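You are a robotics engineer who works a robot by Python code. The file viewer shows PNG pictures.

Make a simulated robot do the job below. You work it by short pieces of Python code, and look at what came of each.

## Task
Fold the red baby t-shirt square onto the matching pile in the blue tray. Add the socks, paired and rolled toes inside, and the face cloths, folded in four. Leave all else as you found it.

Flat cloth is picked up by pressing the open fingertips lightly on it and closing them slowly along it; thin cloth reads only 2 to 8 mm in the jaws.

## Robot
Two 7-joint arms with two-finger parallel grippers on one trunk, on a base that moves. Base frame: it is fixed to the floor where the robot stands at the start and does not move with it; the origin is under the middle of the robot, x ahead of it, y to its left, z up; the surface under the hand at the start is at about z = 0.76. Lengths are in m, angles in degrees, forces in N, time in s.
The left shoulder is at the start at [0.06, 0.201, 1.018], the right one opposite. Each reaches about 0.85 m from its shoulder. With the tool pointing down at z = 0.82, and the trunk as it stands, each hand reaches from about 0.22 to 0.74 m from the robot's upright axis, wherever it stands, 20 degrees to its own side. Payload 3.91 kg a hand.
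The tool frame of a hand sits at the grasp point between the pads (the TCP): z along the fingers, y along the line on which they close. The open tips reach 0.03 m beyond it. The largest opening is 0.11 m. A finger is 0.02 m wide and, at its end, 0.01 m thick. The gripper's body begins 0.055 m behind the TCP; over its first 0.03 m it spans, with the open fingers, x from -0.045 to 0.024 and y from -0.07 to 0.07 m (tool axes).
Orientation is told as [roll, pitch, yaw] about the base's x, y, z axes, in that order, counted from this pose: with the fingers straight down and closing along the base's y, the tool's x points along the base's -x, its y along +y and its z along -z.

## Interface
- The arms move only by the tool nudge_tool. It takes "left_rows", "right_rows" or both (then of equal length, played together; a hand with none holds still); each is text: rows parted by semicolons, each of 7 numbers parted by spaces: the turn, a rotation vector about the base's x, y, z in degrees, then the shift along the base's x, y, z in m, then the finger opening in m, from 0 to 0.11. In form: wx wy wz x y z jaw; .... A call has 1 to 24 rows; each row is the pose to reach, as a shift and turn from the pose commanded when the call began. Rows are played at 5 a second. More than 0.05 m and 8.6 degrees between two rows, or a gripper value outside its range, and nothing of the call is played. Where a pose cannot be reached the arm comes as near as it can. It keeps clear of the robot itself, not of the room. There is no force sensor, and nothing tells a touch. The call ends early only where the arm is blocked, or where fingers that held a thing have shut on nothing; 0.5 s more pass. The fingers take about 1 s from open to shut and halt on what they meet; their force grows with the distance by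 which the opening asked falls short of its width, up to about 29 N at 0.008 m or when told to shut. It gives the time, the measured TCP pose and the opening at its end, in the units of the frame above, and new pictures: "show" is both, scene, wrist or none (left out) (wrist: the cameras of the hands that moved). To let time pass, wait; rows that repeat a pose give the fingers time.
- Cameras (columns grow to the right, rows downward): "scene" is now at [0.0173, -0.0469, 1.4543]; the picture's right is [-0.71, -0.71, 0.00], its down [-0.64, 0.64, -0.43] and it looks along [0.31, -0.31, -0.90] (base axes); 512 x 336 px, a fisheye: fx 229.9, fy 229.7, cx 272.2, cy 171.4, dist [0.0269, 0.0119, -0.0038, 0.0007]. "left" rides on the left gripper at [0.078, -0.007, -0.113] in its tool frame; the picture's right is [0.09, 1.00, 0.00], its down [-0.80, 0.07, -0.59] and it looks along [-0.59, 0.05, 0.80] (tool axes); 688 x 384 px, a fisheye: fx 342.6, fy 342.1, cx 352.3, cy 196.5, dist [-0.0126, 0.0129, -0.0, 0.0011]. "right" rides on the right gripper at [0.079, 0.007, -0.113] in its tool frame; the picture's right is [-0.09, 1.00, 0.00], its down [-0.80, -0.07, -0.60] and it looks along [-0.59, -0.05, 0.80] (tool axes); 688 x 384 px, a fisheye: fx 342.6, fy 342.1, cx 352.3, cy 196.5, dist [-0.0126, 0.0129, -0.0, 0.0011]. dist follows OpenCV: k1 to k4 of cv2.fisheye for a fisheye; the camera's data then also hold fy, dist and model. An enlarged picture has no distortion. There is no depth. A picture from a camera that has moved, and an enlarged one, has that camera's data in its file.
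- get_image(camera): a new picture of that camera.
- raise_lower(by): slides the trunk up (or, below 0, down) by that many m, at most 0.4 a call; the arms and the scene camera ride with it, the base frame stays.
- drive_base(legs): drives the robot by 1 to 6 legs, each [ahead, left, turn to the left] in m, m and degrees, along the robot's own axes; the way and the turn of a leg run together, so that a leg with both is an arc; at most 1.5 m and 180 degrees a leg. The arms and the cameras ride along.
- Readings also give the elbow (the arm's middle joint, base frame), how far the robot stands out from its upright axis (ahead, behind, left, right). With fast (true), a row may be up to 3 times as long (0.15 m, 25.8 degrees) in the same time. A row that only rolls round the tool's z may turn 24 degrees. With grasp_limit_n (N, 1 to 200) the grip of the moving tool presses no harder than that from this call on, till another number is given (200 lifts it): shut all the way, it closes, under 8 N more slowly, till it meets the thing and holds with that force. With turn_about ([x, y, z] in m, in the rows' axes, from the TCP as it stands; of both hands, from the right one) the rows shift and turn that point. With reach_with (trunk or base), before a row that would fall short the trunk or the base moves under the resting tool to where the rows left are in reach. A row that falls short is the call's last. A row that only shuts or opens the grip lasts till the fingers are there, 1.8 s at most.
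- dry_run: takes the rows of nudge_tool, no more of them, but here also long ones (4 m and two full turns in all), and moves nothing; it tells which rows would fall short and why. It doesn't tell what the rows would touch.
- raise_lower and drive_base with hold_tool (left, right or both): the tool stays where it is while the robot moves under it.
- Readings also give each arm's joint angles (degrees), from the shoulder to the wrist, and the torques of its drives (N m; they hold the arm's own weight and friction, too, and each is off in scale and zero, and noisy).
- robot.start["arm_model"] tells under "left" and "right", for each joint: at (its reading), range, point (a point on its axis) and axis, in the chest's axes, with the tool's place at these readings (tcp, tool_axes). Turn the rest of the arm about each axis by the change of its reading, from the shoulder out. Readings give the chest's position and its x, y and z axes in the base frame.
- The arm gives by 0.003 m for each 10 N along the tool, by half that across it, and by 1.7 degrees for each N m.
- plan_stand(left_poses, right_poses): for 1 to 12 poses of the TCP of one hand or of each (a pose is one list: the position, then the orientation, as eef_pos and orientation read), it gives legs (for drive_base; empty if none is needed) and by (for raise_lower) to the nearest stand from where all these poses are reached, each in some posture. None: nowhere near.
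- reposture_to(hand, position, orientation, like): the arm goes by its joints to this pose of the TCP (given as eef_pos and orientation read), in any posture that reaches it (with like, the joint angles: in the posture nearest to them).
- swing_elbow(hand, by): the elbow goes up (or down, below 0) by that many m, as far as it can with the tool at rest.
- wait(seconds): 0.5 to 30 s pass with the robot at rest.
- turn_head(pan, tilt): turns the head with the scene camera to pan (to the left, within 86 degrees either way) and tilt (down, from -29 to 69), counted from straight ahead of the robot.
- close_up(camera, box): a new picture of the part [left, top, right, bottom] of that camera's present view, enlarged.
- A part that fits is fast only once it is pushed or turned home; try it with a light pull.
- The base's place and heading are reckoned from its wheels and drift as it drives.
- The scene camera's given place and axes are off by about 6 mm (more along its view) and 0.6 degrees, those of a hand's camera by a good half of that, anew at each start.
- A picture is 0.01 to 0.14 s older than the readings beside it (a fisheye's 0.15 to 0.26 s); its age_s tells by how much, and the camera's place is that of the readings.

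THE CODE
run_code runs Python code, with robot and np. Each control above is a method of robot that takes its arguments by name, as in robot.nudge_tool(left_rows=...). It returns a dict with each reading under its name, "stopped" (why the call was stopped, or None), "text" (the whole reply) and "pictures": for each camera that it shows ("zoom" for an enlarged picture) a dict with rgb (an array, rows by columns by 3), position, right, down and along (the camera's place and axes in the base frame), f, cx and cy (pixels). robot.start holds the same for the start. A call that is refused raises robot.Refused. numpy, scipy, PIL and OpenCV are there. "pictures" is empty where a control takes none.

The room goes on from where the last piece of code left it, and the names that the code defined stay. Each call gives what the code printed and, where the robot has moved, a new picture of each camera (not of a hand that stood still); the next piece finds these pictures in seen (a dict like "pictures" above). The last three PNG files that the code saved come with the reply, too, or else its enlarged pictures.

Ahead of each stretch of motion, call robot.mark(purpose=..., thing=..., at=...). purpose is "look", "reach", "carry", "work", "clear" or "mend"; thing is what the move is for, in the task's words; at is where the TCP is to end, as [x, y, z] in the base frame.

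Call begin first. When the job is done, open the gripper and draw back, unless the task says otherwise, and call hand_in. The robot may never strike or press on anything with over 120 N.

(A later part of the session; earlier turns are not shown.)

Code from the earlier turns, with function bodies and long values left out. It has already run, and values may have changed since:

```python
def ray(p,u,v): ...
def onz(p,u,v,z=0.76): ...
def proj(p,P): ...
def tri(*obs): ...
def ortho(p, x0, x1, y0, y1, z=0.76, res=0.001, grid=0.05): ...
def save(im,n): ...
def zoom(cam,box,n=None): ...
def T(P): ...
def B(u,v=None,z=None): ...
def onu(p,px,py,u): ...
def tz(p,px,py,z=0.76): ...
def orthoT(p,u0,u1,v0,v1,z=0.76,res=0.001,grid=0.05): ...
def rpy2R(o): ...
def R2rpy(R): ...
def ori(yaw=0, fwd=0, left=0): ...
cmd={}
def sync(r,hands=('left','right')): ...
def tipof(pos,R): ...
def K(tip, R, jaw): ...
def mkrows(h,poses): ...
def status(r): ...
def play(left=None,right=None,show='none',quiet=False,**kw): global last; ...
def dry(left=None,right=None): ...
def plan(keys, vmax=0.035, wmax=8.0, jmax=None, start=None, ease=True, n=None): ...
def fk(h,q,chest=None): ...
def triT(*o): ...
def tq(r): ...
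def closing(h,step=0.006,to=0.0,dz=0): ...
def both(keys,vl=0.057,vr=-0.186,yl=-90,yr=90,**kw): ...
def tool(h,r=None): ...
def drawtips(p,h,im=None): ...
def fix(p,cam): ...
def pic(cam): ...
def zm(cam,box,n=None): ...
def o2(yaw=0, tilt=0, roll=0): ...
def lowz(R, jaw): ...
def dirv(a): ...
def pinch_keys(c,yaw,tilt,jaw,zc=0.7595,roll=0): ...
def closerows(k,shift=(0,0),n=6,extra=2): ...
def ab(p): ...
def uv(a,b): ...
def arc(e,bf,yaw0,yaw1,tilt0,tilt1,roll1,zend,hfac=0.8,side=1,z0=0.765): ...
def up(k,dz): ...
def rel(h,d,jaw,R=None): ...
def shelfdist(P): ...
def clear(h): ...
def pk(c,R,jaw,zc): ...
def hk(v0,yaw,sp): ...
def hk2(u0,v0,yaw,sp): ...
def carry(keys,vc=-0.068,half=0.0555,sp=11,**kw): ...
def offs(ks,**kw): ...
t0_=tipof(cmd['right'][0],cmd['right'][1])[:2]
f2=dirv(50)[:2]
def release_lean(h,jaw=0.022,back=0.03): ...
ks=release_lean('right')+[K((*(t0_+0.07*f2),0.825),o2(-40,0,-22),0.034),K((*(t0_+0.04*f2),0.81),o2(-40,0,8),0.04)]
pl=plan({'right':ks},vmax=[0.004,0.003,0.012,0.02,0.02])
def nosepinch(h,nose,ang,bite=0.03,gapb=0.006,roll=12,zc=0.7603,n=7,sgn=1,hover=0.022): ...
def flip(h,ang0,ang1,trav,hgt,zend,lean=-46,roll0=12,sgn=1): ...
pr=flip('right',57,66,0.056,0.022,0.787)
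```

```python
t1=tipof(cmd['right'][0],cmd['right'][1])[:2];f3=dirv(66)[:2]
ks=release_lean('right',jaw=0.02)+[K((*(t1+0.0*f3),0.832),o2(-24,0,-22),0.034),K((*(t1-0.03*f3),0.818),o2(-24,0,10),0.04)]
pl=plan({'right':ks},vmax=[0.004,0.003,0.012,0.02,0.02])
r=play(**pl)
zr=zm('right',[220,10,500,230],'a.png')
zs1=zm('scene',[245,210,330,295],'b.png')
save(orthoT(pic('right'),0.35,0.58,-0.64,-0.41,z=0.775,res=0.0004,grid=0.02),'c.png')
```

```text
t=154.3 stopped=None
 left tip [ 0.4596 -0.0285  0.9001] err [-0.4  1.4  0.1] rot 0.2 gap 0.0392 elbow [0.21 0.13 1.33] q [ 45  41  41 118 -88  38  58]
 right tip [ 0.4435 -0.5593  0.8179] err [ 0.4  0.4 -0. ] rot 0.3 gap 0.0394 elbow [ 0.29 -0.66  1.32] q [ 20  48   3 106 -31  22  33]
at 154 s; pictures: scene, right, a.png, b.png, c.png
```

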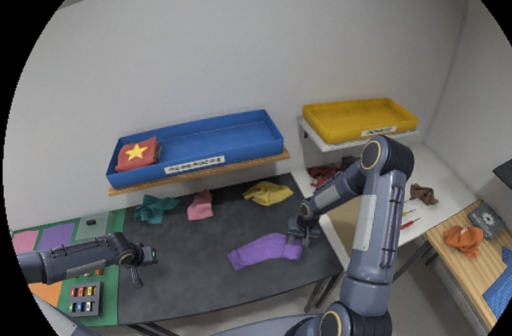

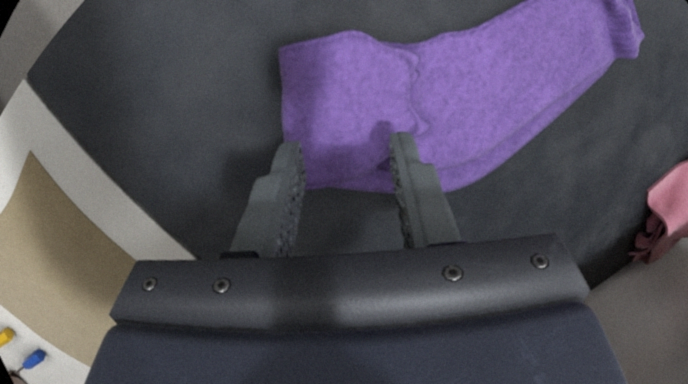

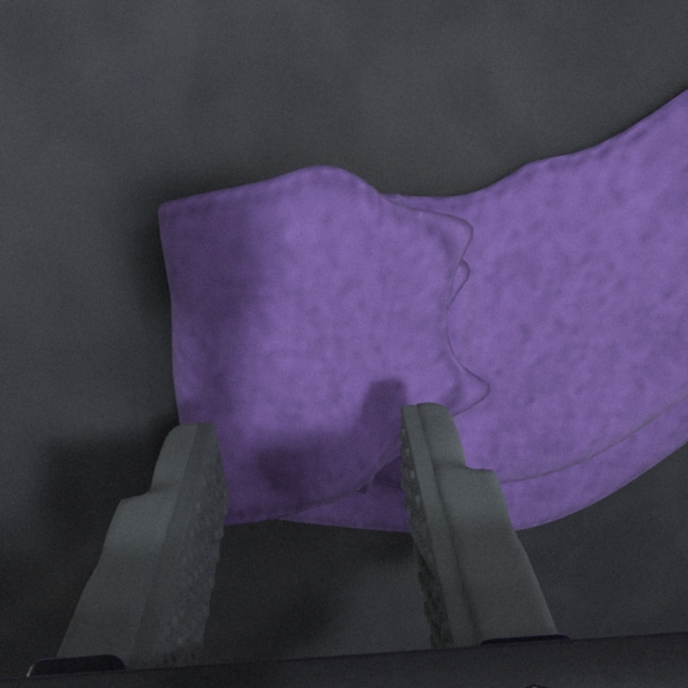

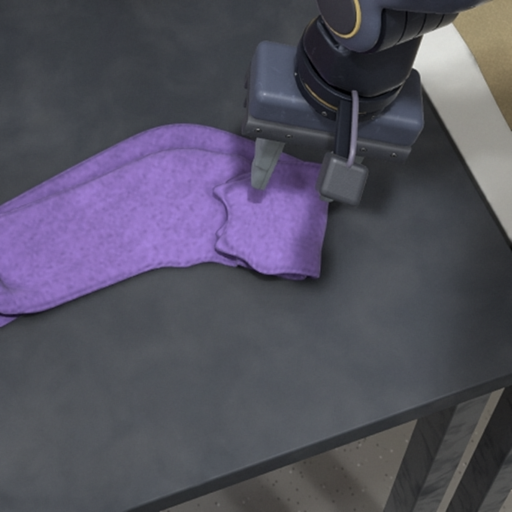

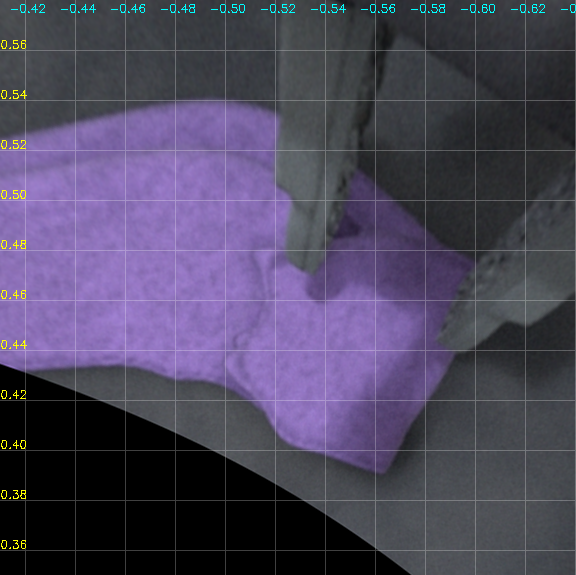

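```python
robot.mark(purpose='mend',thing='socks: curl the toes under',at=B(0.446,-0.54,0.79).tolist())
fA=dirv(65)[:2];rear=np.array([0.427,-0.580])-0.004*fA
def straddle(rear,f,ang,jaw,roll,zr=0.7612):
    # rear pad's tip fixed at 'rear', height zr
    R=o2(ang-90,0,roll);y=T(R[:,1]);t=np.array([*rear,zr+0.006*max(0,np.sin(np.radians(roll)))])+y*jaw/2
    return K(t,R,jaw)
kR=straddle(rear,fA,65,0.086,2.0)
kL=pk((0.478,-0.405),ori(-90,0,-20),0.03,0.7610)
pl=plan({'left':[K((0.475,-0.30,0.84),ori(-75,3,-15),0.03),up(kL,0.022),kL],'right':[up(kR,0.045),up(kR,0.022),kR]},vmax=[0.035,0.03,0.008])
dry(**pl)
r=play(**pl)
zr=zm('right',[190,10,540,260],'a.png');zl=zm('left',[200,90,500,270],'b.png')
```

```text
every row is in reach
t=158.2 stopped=None
 left tip [ 0.4778 -0.4048  0.7667] err [-0.3  0.2  2.3] rot 0.2 gap 0.0300 elbow [ 0.39 -0.06  1.12] q [  8  90  45  80 -80  46 -22]
 right tip [ 0.4443 -0.5456  0.7635] err [ 0.8 -1.   0.6] rot 0.1 gap 0.0872 elbow [ 0.34 -0.6   1.29] q [  8  58  -8 101 -36  19  47]
at 158 s; pictures: scene, right, left, a.png, b.png
```

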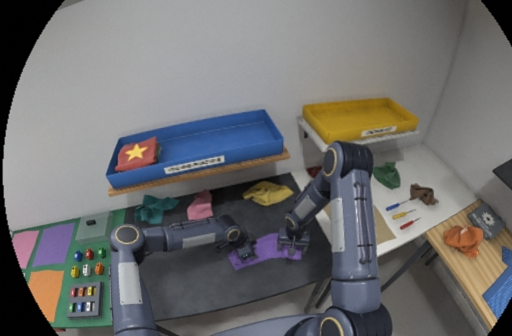

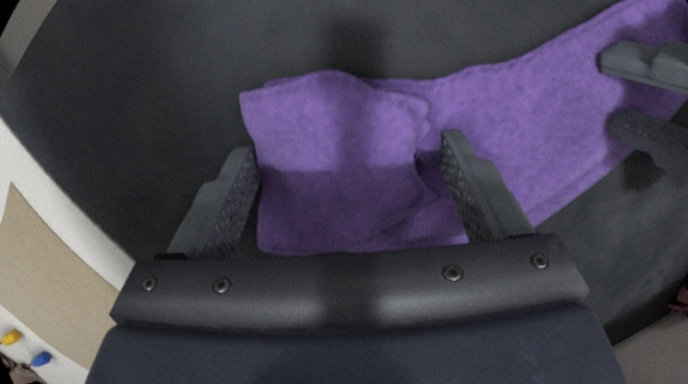

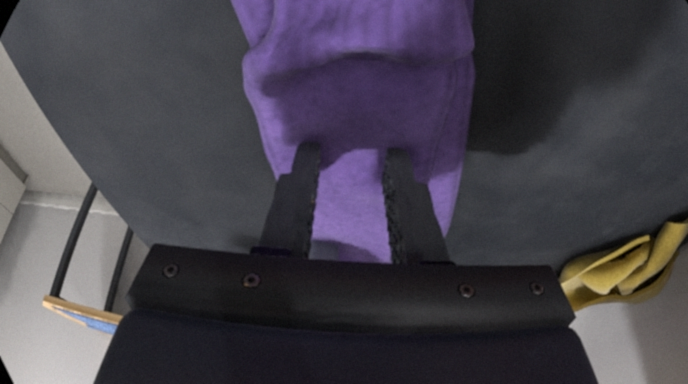

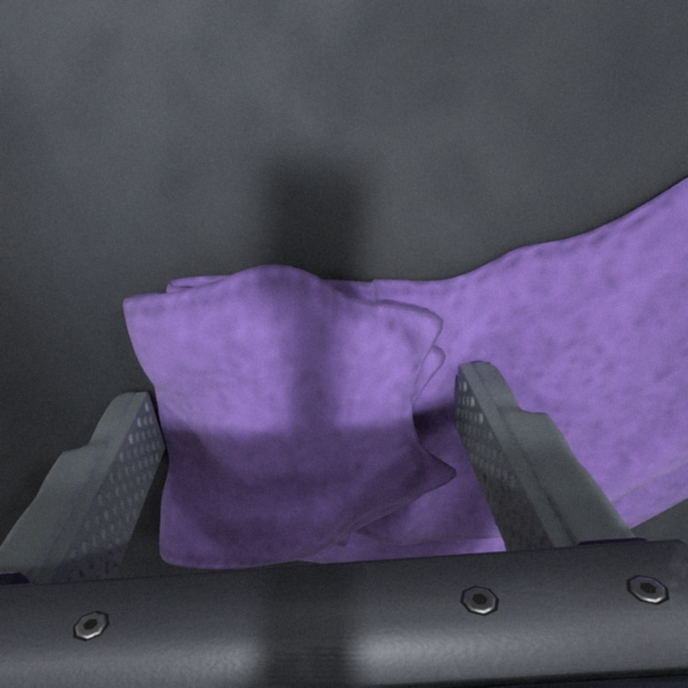

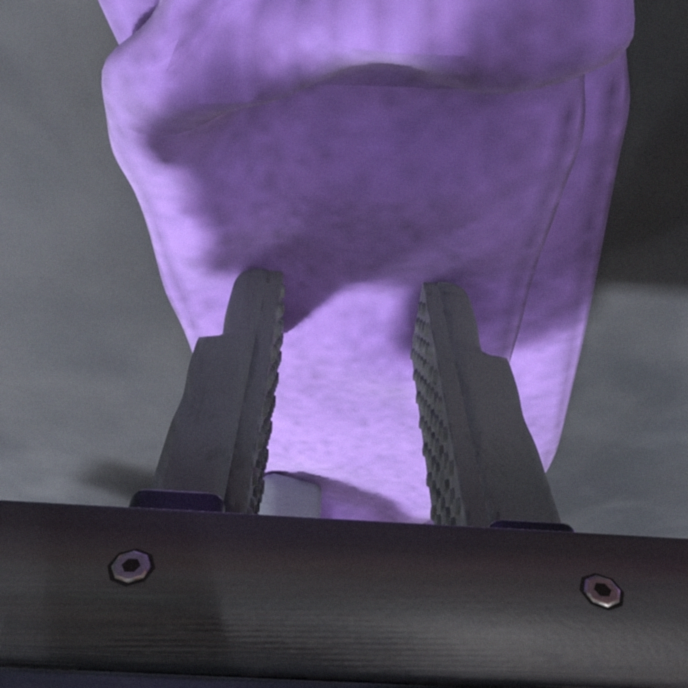

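```python
rows=[straddle(rear,fA,65,j,np.degrees(np.arcsin(0.0032/j))) for j in np.arange(0.081,0.042,-0.005)]
r=play(right=rows)
zr=zm('right',[190,10,540,260],'a.png');zs1=zm('scene',[255,215,325,285],'b.png')
```

```text
t=160.4 stopped=None
 left tip [ 0.4779 -0.4051  0.7668] err [-0.2 -0.   2.4] rot 0.2 gap 0.0300 elbow [ 0.39 -0.05  1.12] q [  8  90  45  80 -80  46 -22]
 right tip [ 0.4358 -0.563   0.7632] err [ 0.7 -0.2 -0. ] rot 0.2 gap 0.0454 elbow [ 0.33 -0.62  1.29] q [ 13  57  -6 103 -36  17  43]
at 161 s; pictures: scene, right, a.png, b.png
```

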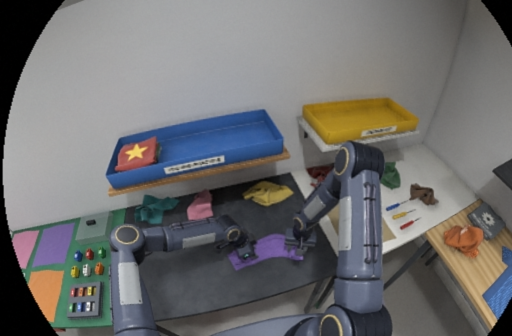

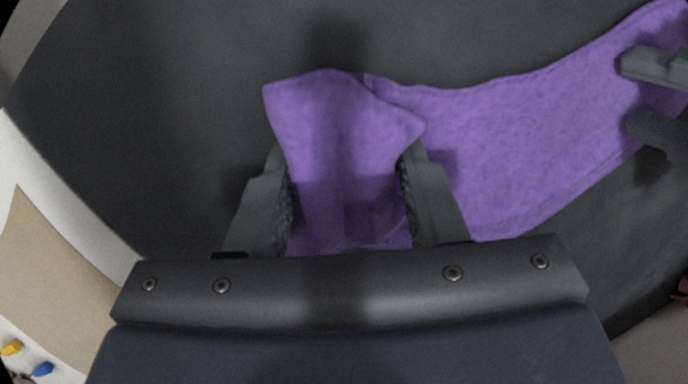

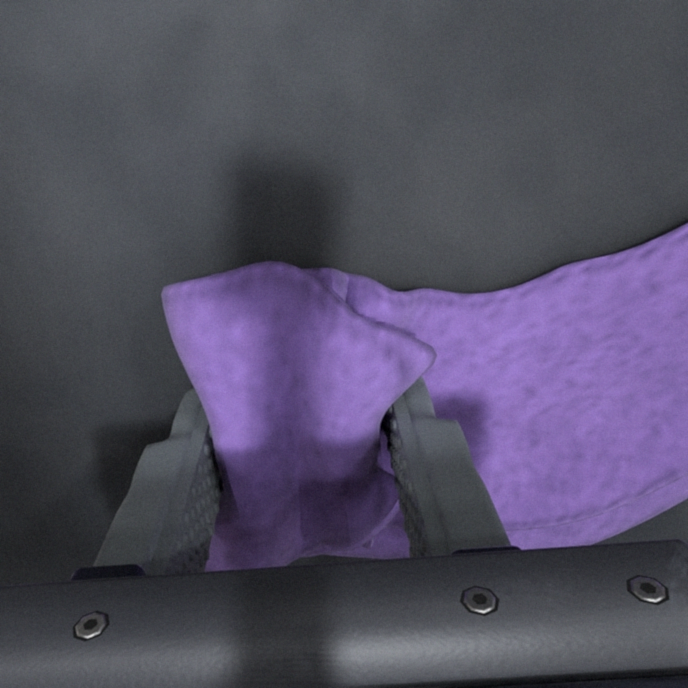

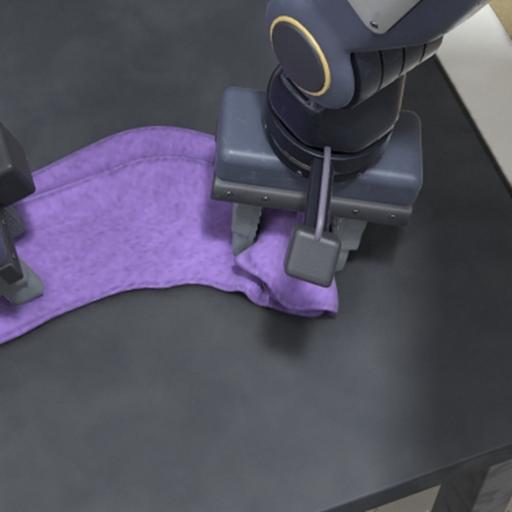

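```python
print('horn',triT((zr,435,355),(zs1,236,260)))
print('rear corner',triT((zr,164,290),(zs1,337,311)))
print('bump',triT((zr,270,263),(zs1,285,308)))
z5=zm('right',[320,80,450,260],'a.png');zl=zm('left',[280,200,380,280],'b.png')
```

```text
horn (array([ 0.4258, -0.5248,  0.795 ]), [0.0016, 0.0016])
rear corner (array([ 0.3839, -0.5702,  0.7866]), [0.0013, 0.0013])
bump (array([ 0.389 , -0.5427,  0.7986]), [0.0023, 0.0023])
at 161 s; pictures: a.png, b.png
```

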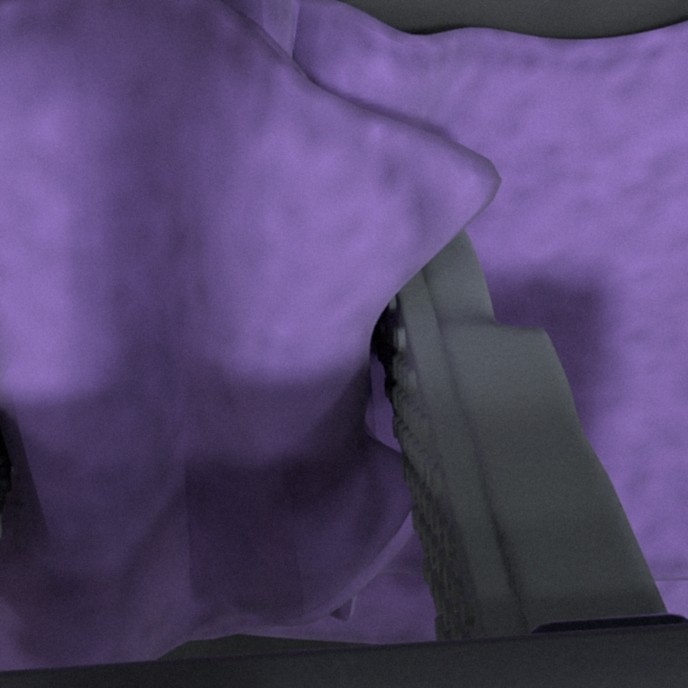

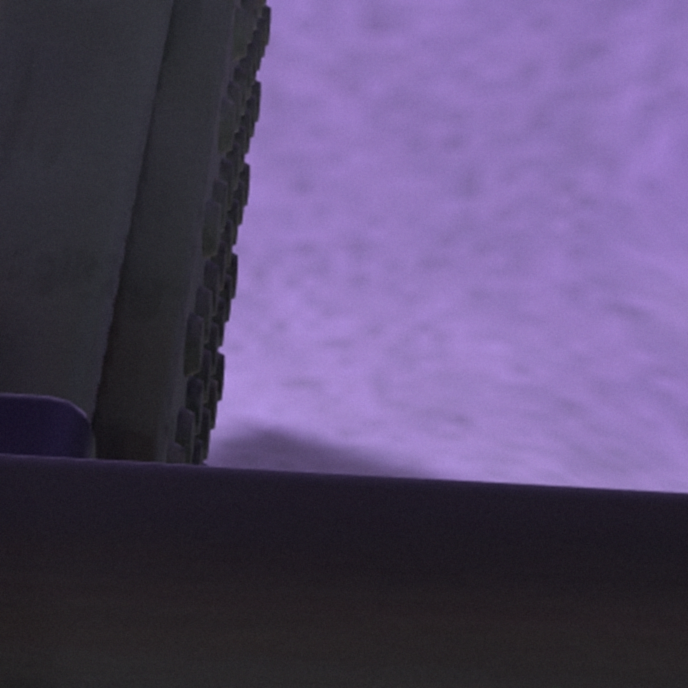

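```python
rows=[straddle(rear,fA,65,j,ro) for j,ro in [(0.041,6),(0.036,8),(0.031,10),(0.026,12),(0.021,13)]]
r=play(right=rows)
zr=zm('right',[220,20,500,260],'a.png');zs1=zm('scene',[265,222,320,277],'b.png')
```

```text
t=161.8 stopped=None
 left tip [ 0.4778 -0.4053  0.7669] err [-0.2 -0.3  2.5] rot 0.1 gap 0.0300 elbow [ 0.39 -0.05  1.12] q [  8  90  45  80 -80  46 -22]
 right tip [ 0.4307 -0.5741  0.7649] err [ 1.2  0.1 -0. ] rot 0.4 gap 0.0204 elbow [ 0.29 -0.69  1.28] q [ 29  54   5 104 -35  16  31]
at 162 s; pictures: scene, right, a.png, b.png
```

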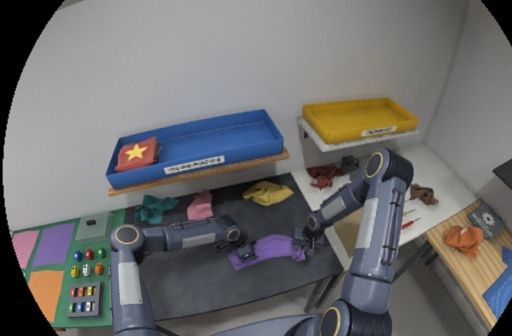

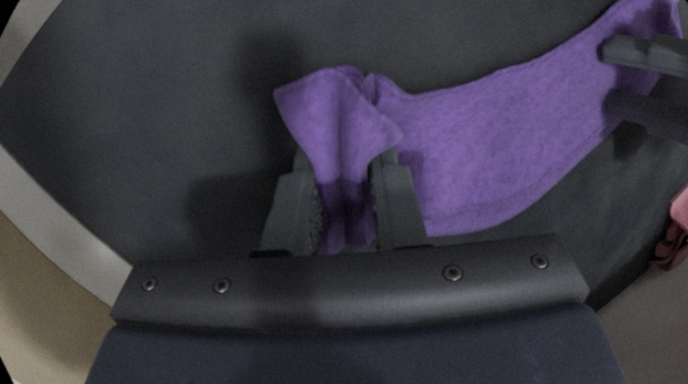

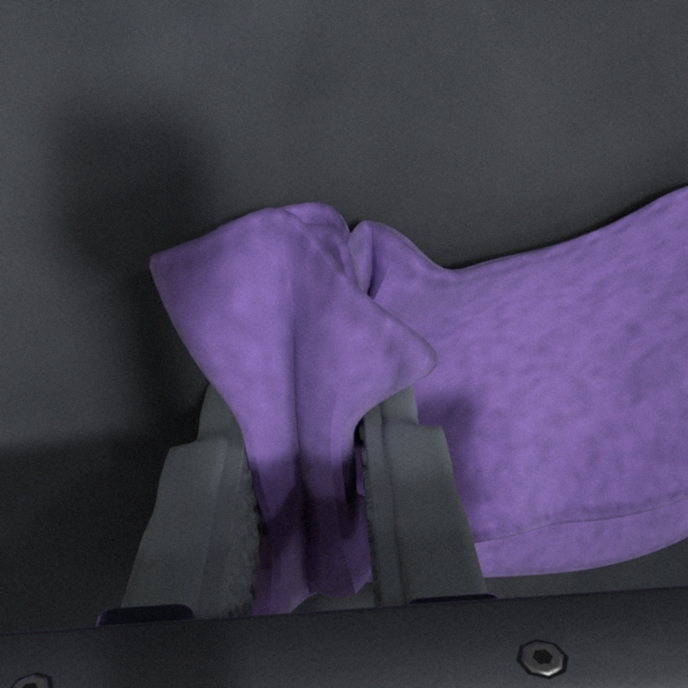

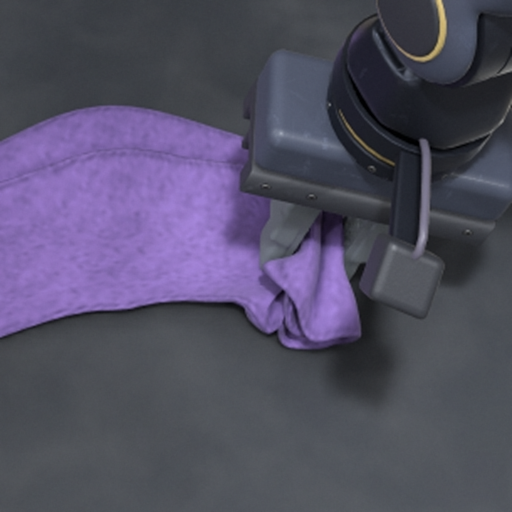

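```python
robot.mark(purpose='work',thing='socks: roll from the toes',at=B(0.465,-0.52,0.805).tolist())
k=cmd['right']; rows=[[k[0]-k[1][:,1]*0.002*i,k[1],j] for i,j in enumerate([0.014,0.006,0,0,0,0])]
pL=plan({'left':[up(cmd['left'],0.03),K((0.47,-0.30,0.85),ori(-85,0,-25),0.03),K((0.46,-0.14,0.88),ori(-80,0,-35),0.03)]},vmax=[0.015,0.035,0.04])['left']
r=play(left=pL,right=rows)
pr=flip('right',65,72,0.046,0.016,0.793,lean=-56,roll0=13); dry(right=pr)
r=play(right=pr)
zr=zm('right',[220,20,500,260],'a.png');zl=zm('left',[250,100,480,270],'b.png')
```

```text
t=165.2 stopped=None
 left tip [ 0.4601 -0.1396  0.8805] err [-0.1  0.4  0.5] rot 0.3 gap 0.0300 elbow [0.23 0.19 1.15] q [ 57  70  65 100 -58  55 -53]
 right tip [ 0.4264 -0.5834  0.7643] err [ 1.  -0.3  1.6] rot 0.3 gap 0.0092 elbow [ 0.29 -0.7   1.28] q [ 31  54   6 104 -36  16  30]
every row is in reach
t=167.5 stopped=None
 left tip [ 0.4603 -0.139   0.8803] err [0.1 0.9 0.3] rot 0.3 gap 0.0300 elbow [0.23 0.19 1.15] q [ 57  70  65 100 -58  55 -53]
 right tip [ 0.4427 -0.5396  0.7926] err [ 0.3  0.9 -0.6] rot 0.3 gap 0.0080 elbow [ 0.36 -0.38  1.2 ] q [-25  87 -25  75 -38  71  65]
at 168 s; pictures: scene, right, left, a.png, b.png
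```

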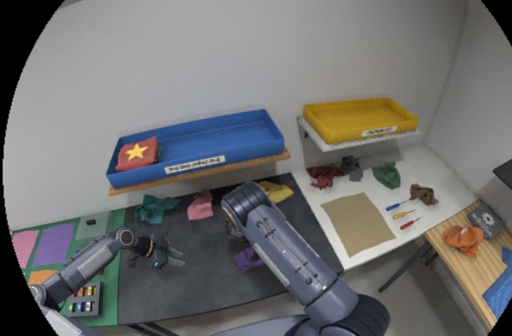

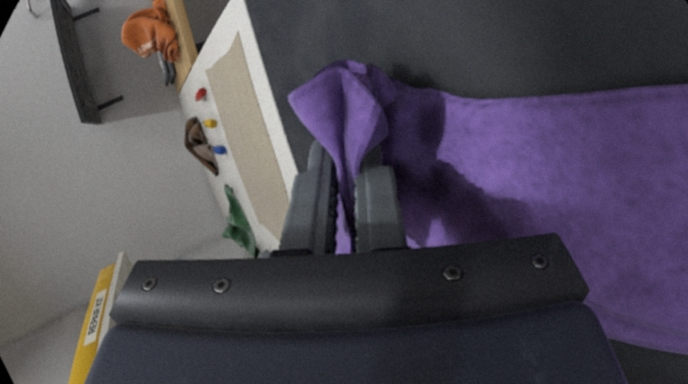

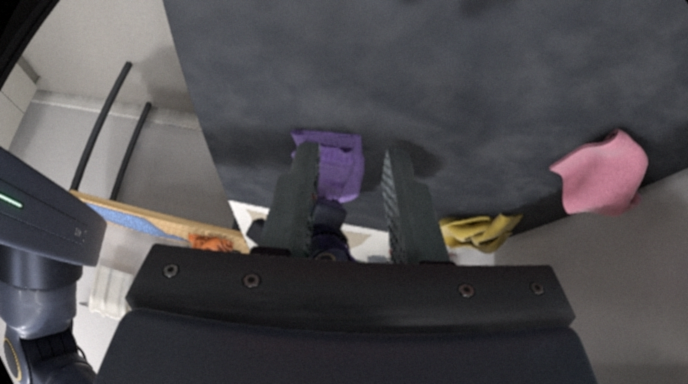

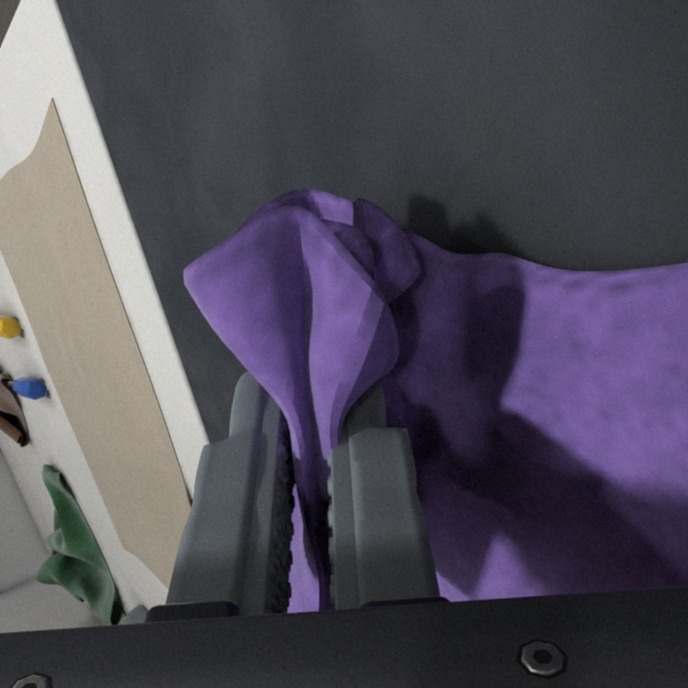

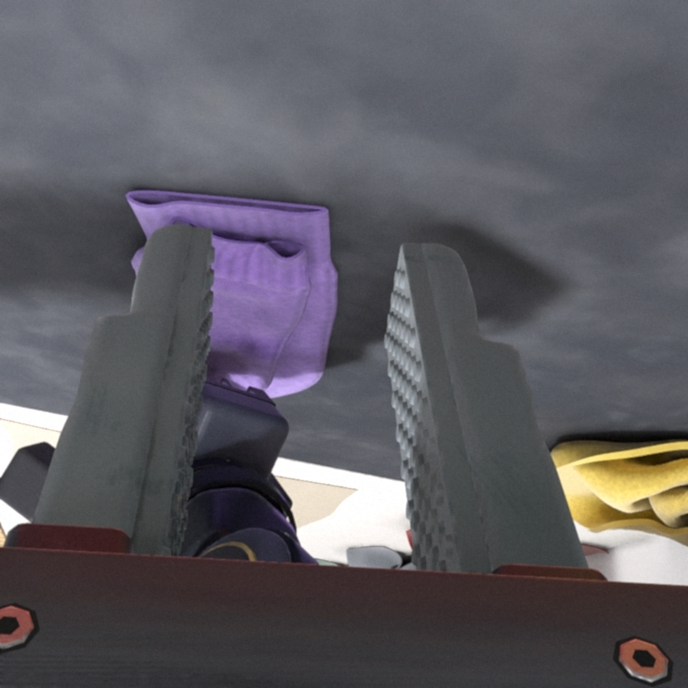

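```python
p_,R_,_=cmd['right']; rp=tipof(p_,R_)-T(R_[:,1])*0.004; print(rp)
fB=dirv(72)
def rearpose(pt,ang,jaw,roll):
    R=o2(ang-90,0,roll); return K(np.array(pt)+T(R[:,1])*jaw/2,R,jaw)
ks=[rearpose(rp+[0,0,.003],72,0.022,-48),rearpose(rp+[0,0,.007],72,0.046,-36),rearpose(rp+0.008*fB+[0,0,.007],72,0.06,-24),rearpose(rp+0.022*fB+[0,0,-.002],72,0.06,-12)]
pl=plan({'right':ks},vmax=0.008,wmax=6)
r=play(**pl)
zr=zm('right',[190,20,500,260],'a.png');zl=zm('left',[280,130,420,250],'b.png');zs1=zm('scene',[250,215,320,285],'c.png')
```

```text
[ 0.4417 -0.5425  0.7963]
t=169.9 stopped=None
 left tip [ 0.4602 -0.1393  0.8803] err [0.1 0.7 0.3] rot 0.3 gap 0.0300 elbow [0.23 0.19 1.15] q [ 57  70  65 100 -58  55 -53]
 right tip [ 0.4581 -0.4936  0.7879] err [ 0.7  0.2 -0.2] rot 0.3 gap 0.0610 elbow [ 0.35 -0.5   1.3 ] q [-12  63 -14  95 -35  34  55]
at 170 s; pictures: scene, right, a.png, b.png, c.png
```

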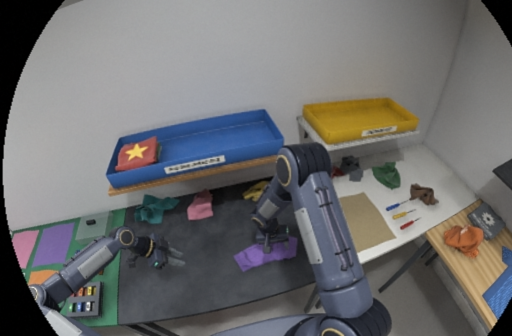

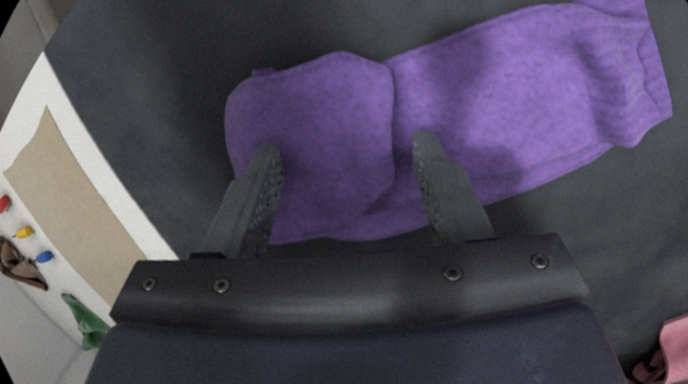

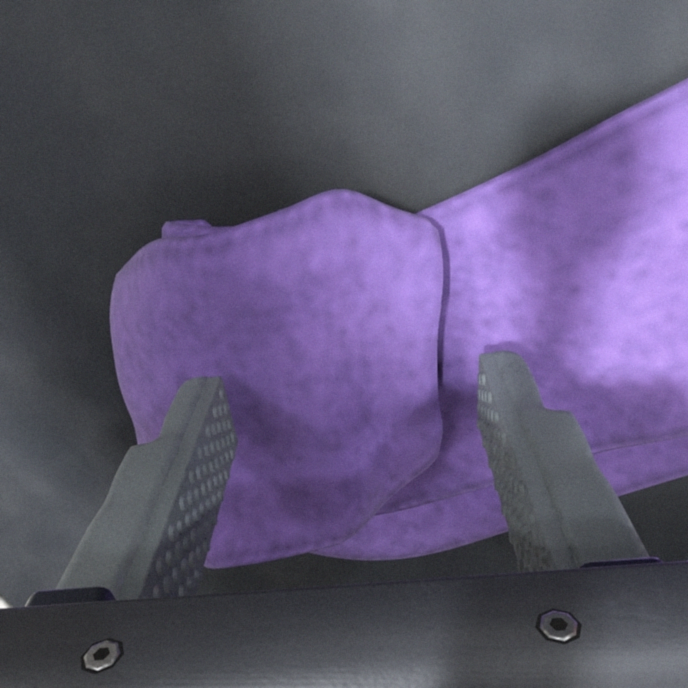

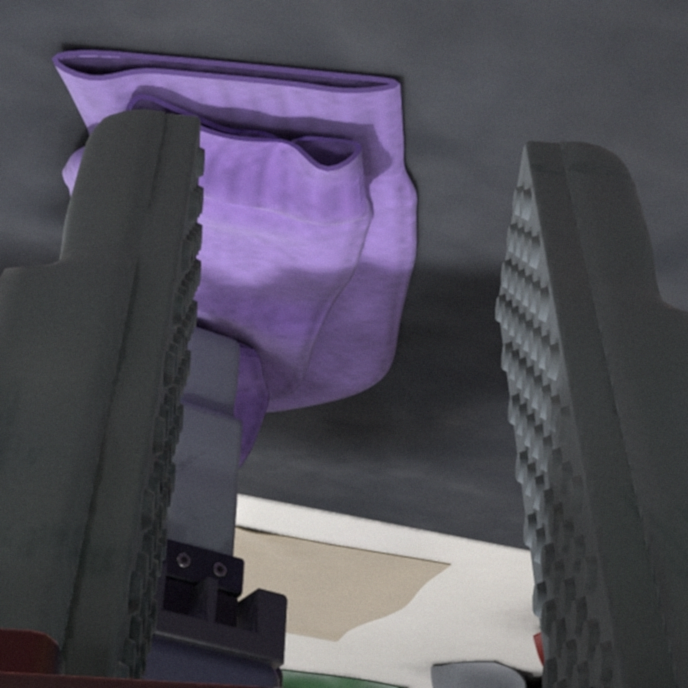

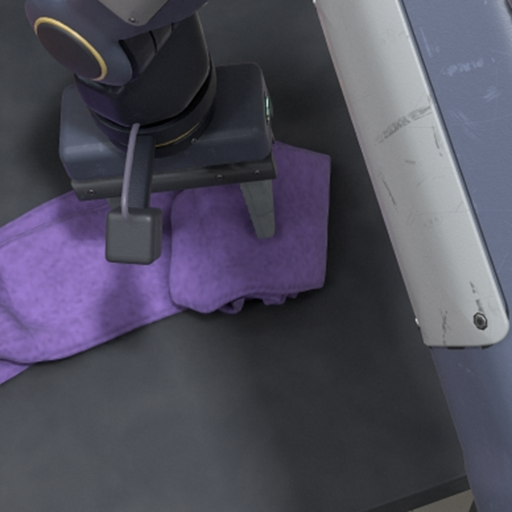

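```python
z5=zm('scene',[268,243,300,268],'a.png');z6=zm('right',[215,35,415,135],'b.png')
save(orthoT(zm('scene',[225,215,320,290]),0.36,0.58,-0.62,-0.28,z=0.775,res=0.0005,grid=0.02),'c.png')
print(triT((zr,115,275),(zs1,325,286)),triT((zr,438,220),(zs1,176,303)),triT((zr,340,190),(zs1,207,312)))
```

```text
(array([ 0.4138, -0.5544,  0.7678]), [0.0019, 0.0019]) (array([ 0.4272, -0.4632,  0.7797]), [0.0027, 0.0027]) (array([ 0.4132, -0.4784,  0.7861]), [0.0019, 0.0019])
at 170 s; pictures: a.png, b.png, c.png
```

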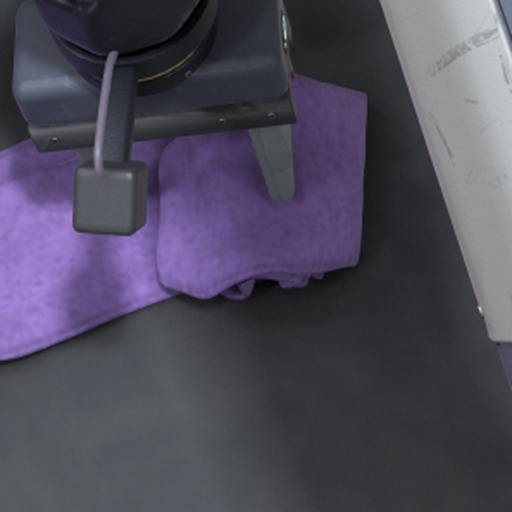

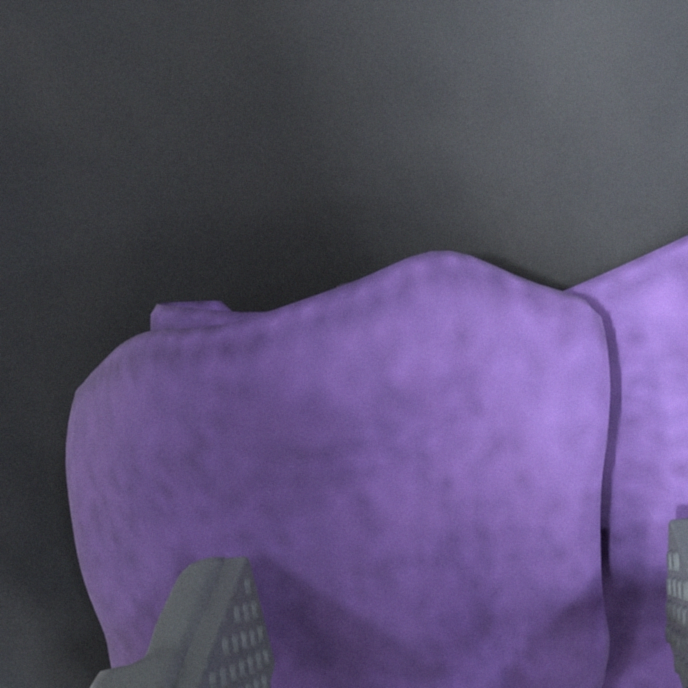

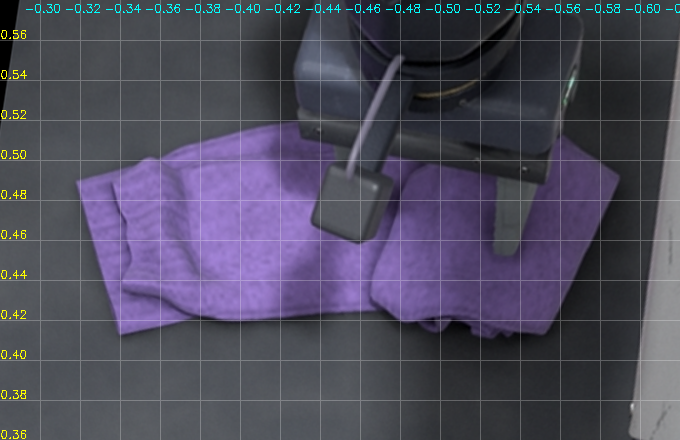

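```python
robot.mark(purpose='work',thing='socks: tighten the core of the roll',at=B(0.43,-0.56,0.795).tolist())
def frontpose(pt,ang,jaw,roll):
    R=o2(ang-90,0,roll); return K(np.array(pt)-T(R[:,1])*jaw/2,R,jaw)
fC=dirv(78);fp=np.array([0.460,-0.459,0.768])
kL=pk((0.462,-0.388),ori(-90,0,-25),0.03,0.7612)
Rk=[frontpose(fp+[0,0,0.028]+0.003*fC,76,0.085,-11),frontpose(fp+[0,0,0.02],78,0.11,-9),frontpose(fp,78,0.11,-7)]
pl=plan({'left':[K((0.462,-0.33,0.82),ori(-88,0,-27),0.03),up(kL,0.022),kL],'right':Rk},vmax=[0.035,0.025,0.008])
dry(**pl)
r=play(**pl)
rows=plan({'right':[frontpose(fp-0.03*fC,78,0.11,-4),frontpose(fp-0.048*fC,77,0.092,1)]},vmax=0.007,ease=False)['right']
r=play(right=rows)
zr=zm('right',[170,20,540,270],'a.png');zs1=zm('scene',[250,215,320,285],'c.png')
```

```text
every row is in reach
t=173.5 stopped=None
 left tip [ 0.4623 -0.3887  0.7677] err [ 0.3 -0.6  2.3] rot 0.2 gap 0.0300 elbow [ 0.38 -0.02  1.11] q [ 15  89  46  86 -83  41 -22]
 right tip [ 0.4489 -0.5121  0.775 ] err [0.3 0.3 0.3] rot 0.1 gap 0.1100 elbow [ 0.35 -0.53  1.3 ] q [ -5  61 -12 100 -40  26  48]
t=175.4 stopped=None
 left tip [ 0.4623 -0.3887  0.7678] err [ 0.3 -0.6  2.4] rot 0.2 gap 0.0300 elbow [ 0.38 -0.02  1.11] q [ 15  89  46  86 -83  41 -22]
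 right tip [ 0.4399 -0.5503  0.7671] err [ 0.2  0.5 -0.1] rot 0.3 gap 0.0920 elbow [ 0.34 -0.61  1.29] q [  9  58  -7 102 -40  21  38]
at 176 s; pictures: scene, right, left, a.png, c.png
```

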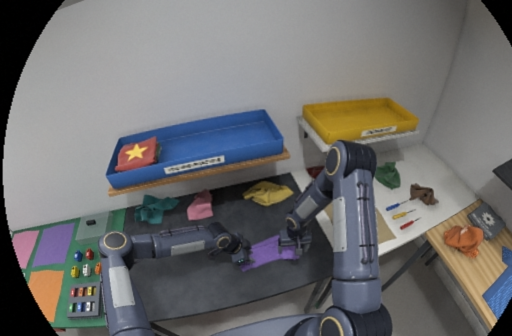

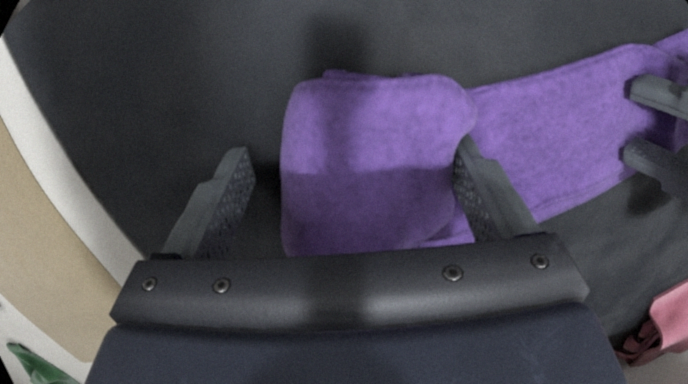

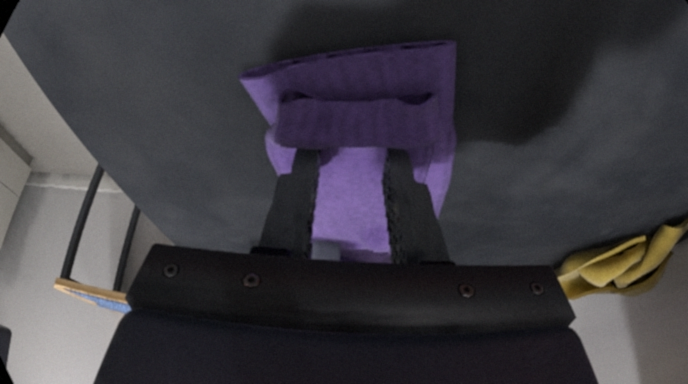

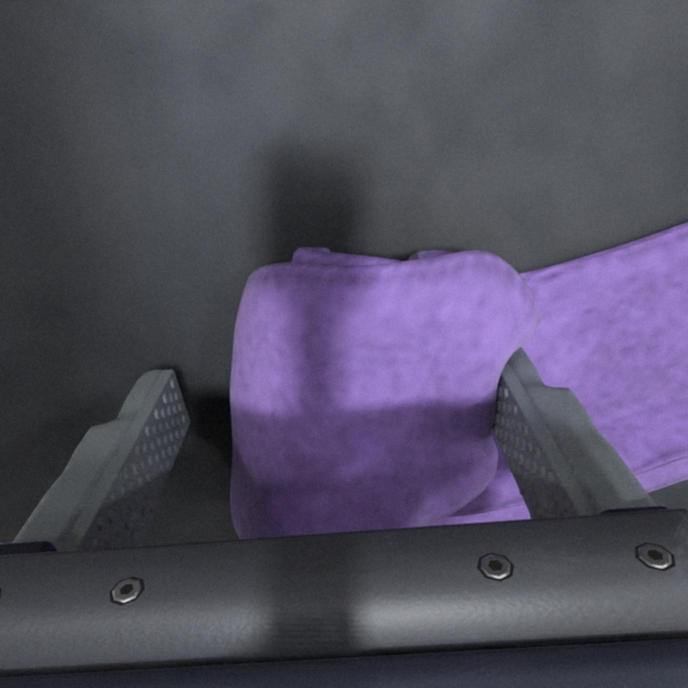

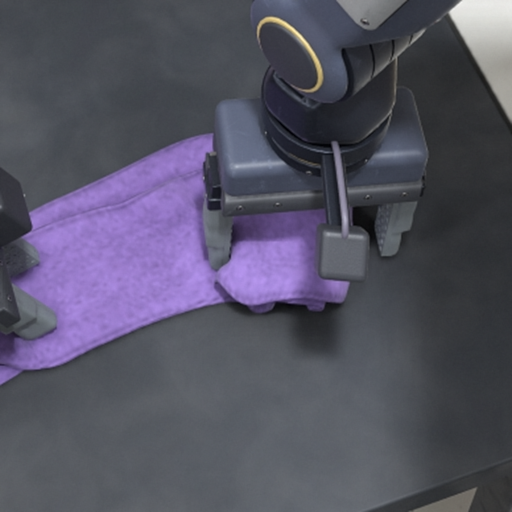

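```python
z6=zm('right',[400,60,500,200],'a.png');z5=zm('scene',[268,243,300,268],'b.png')
print(triT((zr,537,318),(zs1,217,278)),triT((zr,247,275),(zs1,345,300)),triT((zr,490,253),(zs1,247,303)))
zl=zm('left',[290,215,410,275],'c.png')
```

```text
(array([ 0.4282, -0.4924,  0.7907]), [0.0015, 0.0015]) (array([ 0.3956, -0.5575,  0.788 ]), [0.0015, 0.0015]) (array([ 0.4058, -0.5026,  0.7982]), [0.0011, 0.0011])
at 176 s; pictures: a.png, b.png, c.png
```

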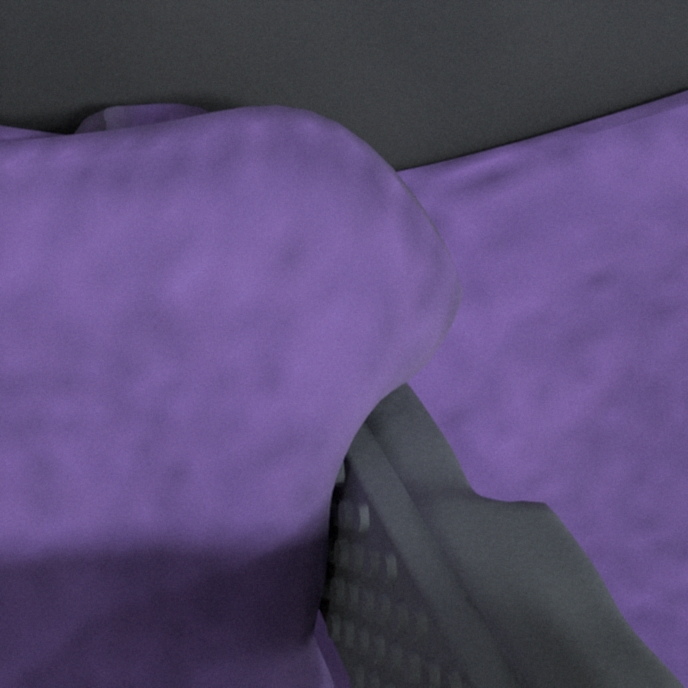

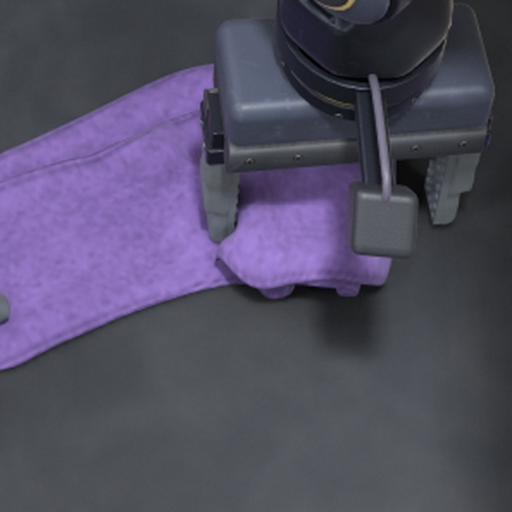

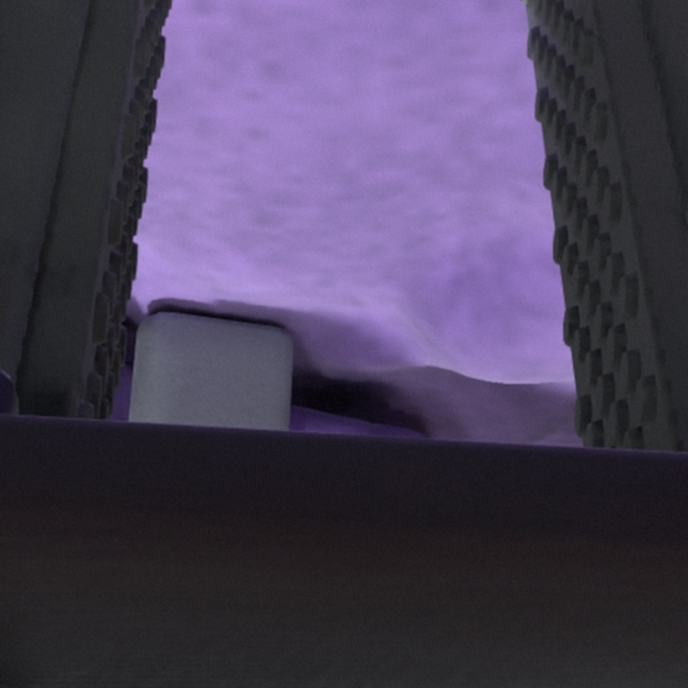

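```python
robot.mark(purpose='mend',thing='socks: make a smaller core at the toes',at=B(0.44,-0.55,0.80).tolist())
fq=fp-0.048*fC+[0,0,0.001]
ks=[frontpose(fq,77,0.092,-12),frontpose(fq,77,0.088,-24),frontpose(fq,77,0.068,-29),frontpose(fq,77,0.052,-22),frontpose(fq,77,0.048,-4)]
rows=plan({'right':ks},vmax=0.012,wmax=7,jmax=0.012,ease=False)['right']
rq=tipof(rows[-1][0],rows[-1][1])-T(rows[-1][1][:,1])*0.024; print(rq)
rows+=[rearpose(rq,77,j,-4*j/0.048-3*(1-j/0.048)) for j in (0.042,0.036,0.030,0.024,0.018,0.012)]
rows+=[[rows[-1][0],rows[-1][1],j] for j in (0.004,0)]
r=play(right=rows)
zr=zm('right',[190,20,520,270],'a.png');zs1=zm('scene',[255,220,320,285],'c.png')
```

```text
[ 0.4392 -0.5526  0.7723]
t=184.6 stopped=None
 left tip [ 0.4623 -0.3889  0.7678] err [ 0.3 -0.8  2.4] rot 0.2 gap 0.0300 elbow [ 0.38 -0.02  1.11] q [ 15  89  46  86 -83  41 -22]
 right tip [ 0.4408 -0.5464  0.7725] err [0.2 0.4 0.5] rot 0.3 gap 0.0066 elbow [ 0.34 -0.57  1.3 ] q [  2  58 -11 102 -39  22  41]
at 185 s; pictures: scene, right, a.png, c.png
```

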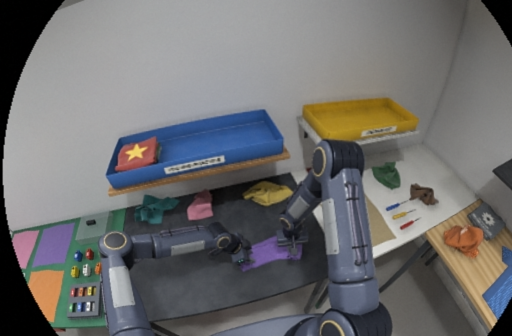

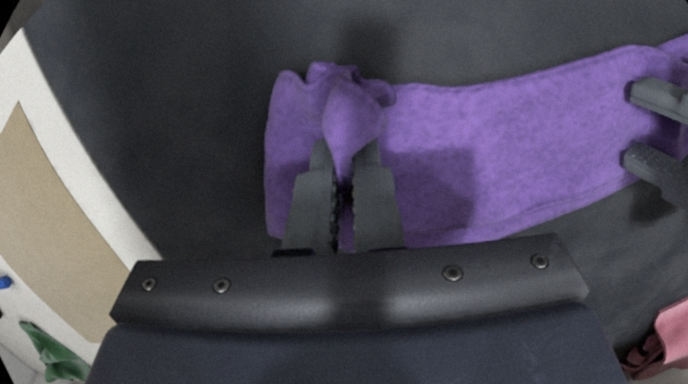

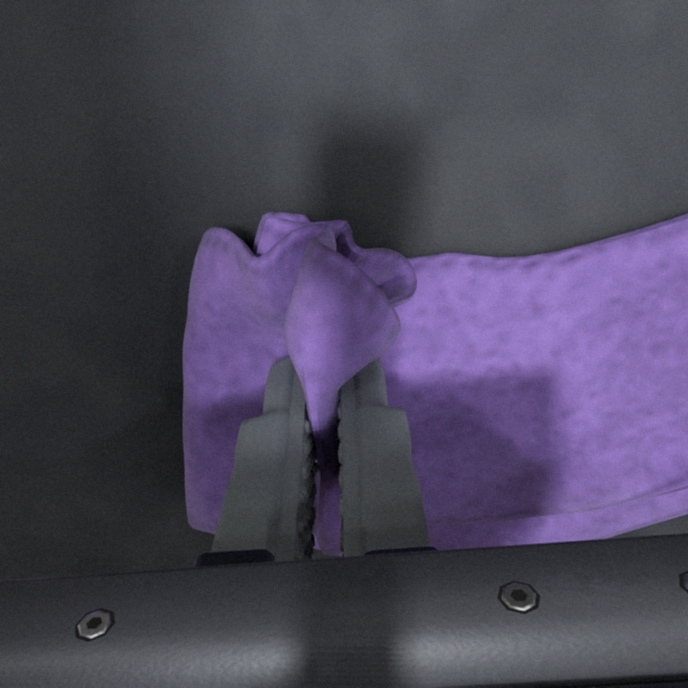

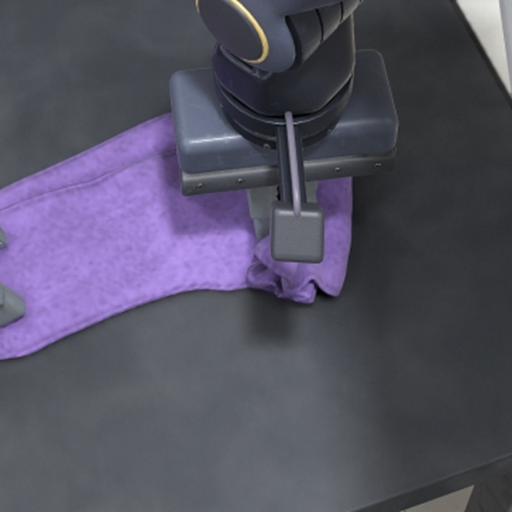

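```python
ks=[K((0.437,-0.556,0.795),o2(-16,0,0),0),K((0.424,-0.585,0.83),o2(-24,0,5),0)]
r=play(**plan({'right':ks},vmax=0.013))
zr=zm('right',[220,20,520,270],'a.png');zs1=zm('scene',[260,215,325,280],'c.png');zl=zm('left',[290,200,410,275],'b.png')
```

```text
t=186.4 stopped=None
 left tip [ 0.4623 -0.389   0.7677] err [ 0.3 -0.9  2.3] rot 0.2 gap 0.0300 elbow [ 0.38 -0.02  1.11] q [ 15  89  46  86 -83  41 -22]
 right tip [ 0.4243 -0.5851  0.8303] err [ 0.3 -0.1  0.3] rot 0.1 gap 0.0064 elbow [ 0.28 -0.65  1.34] q [ 16  44  -3 108 -31  24  34]
at 186 s; pictures: scene, right, a.png, c.png, b.png
```

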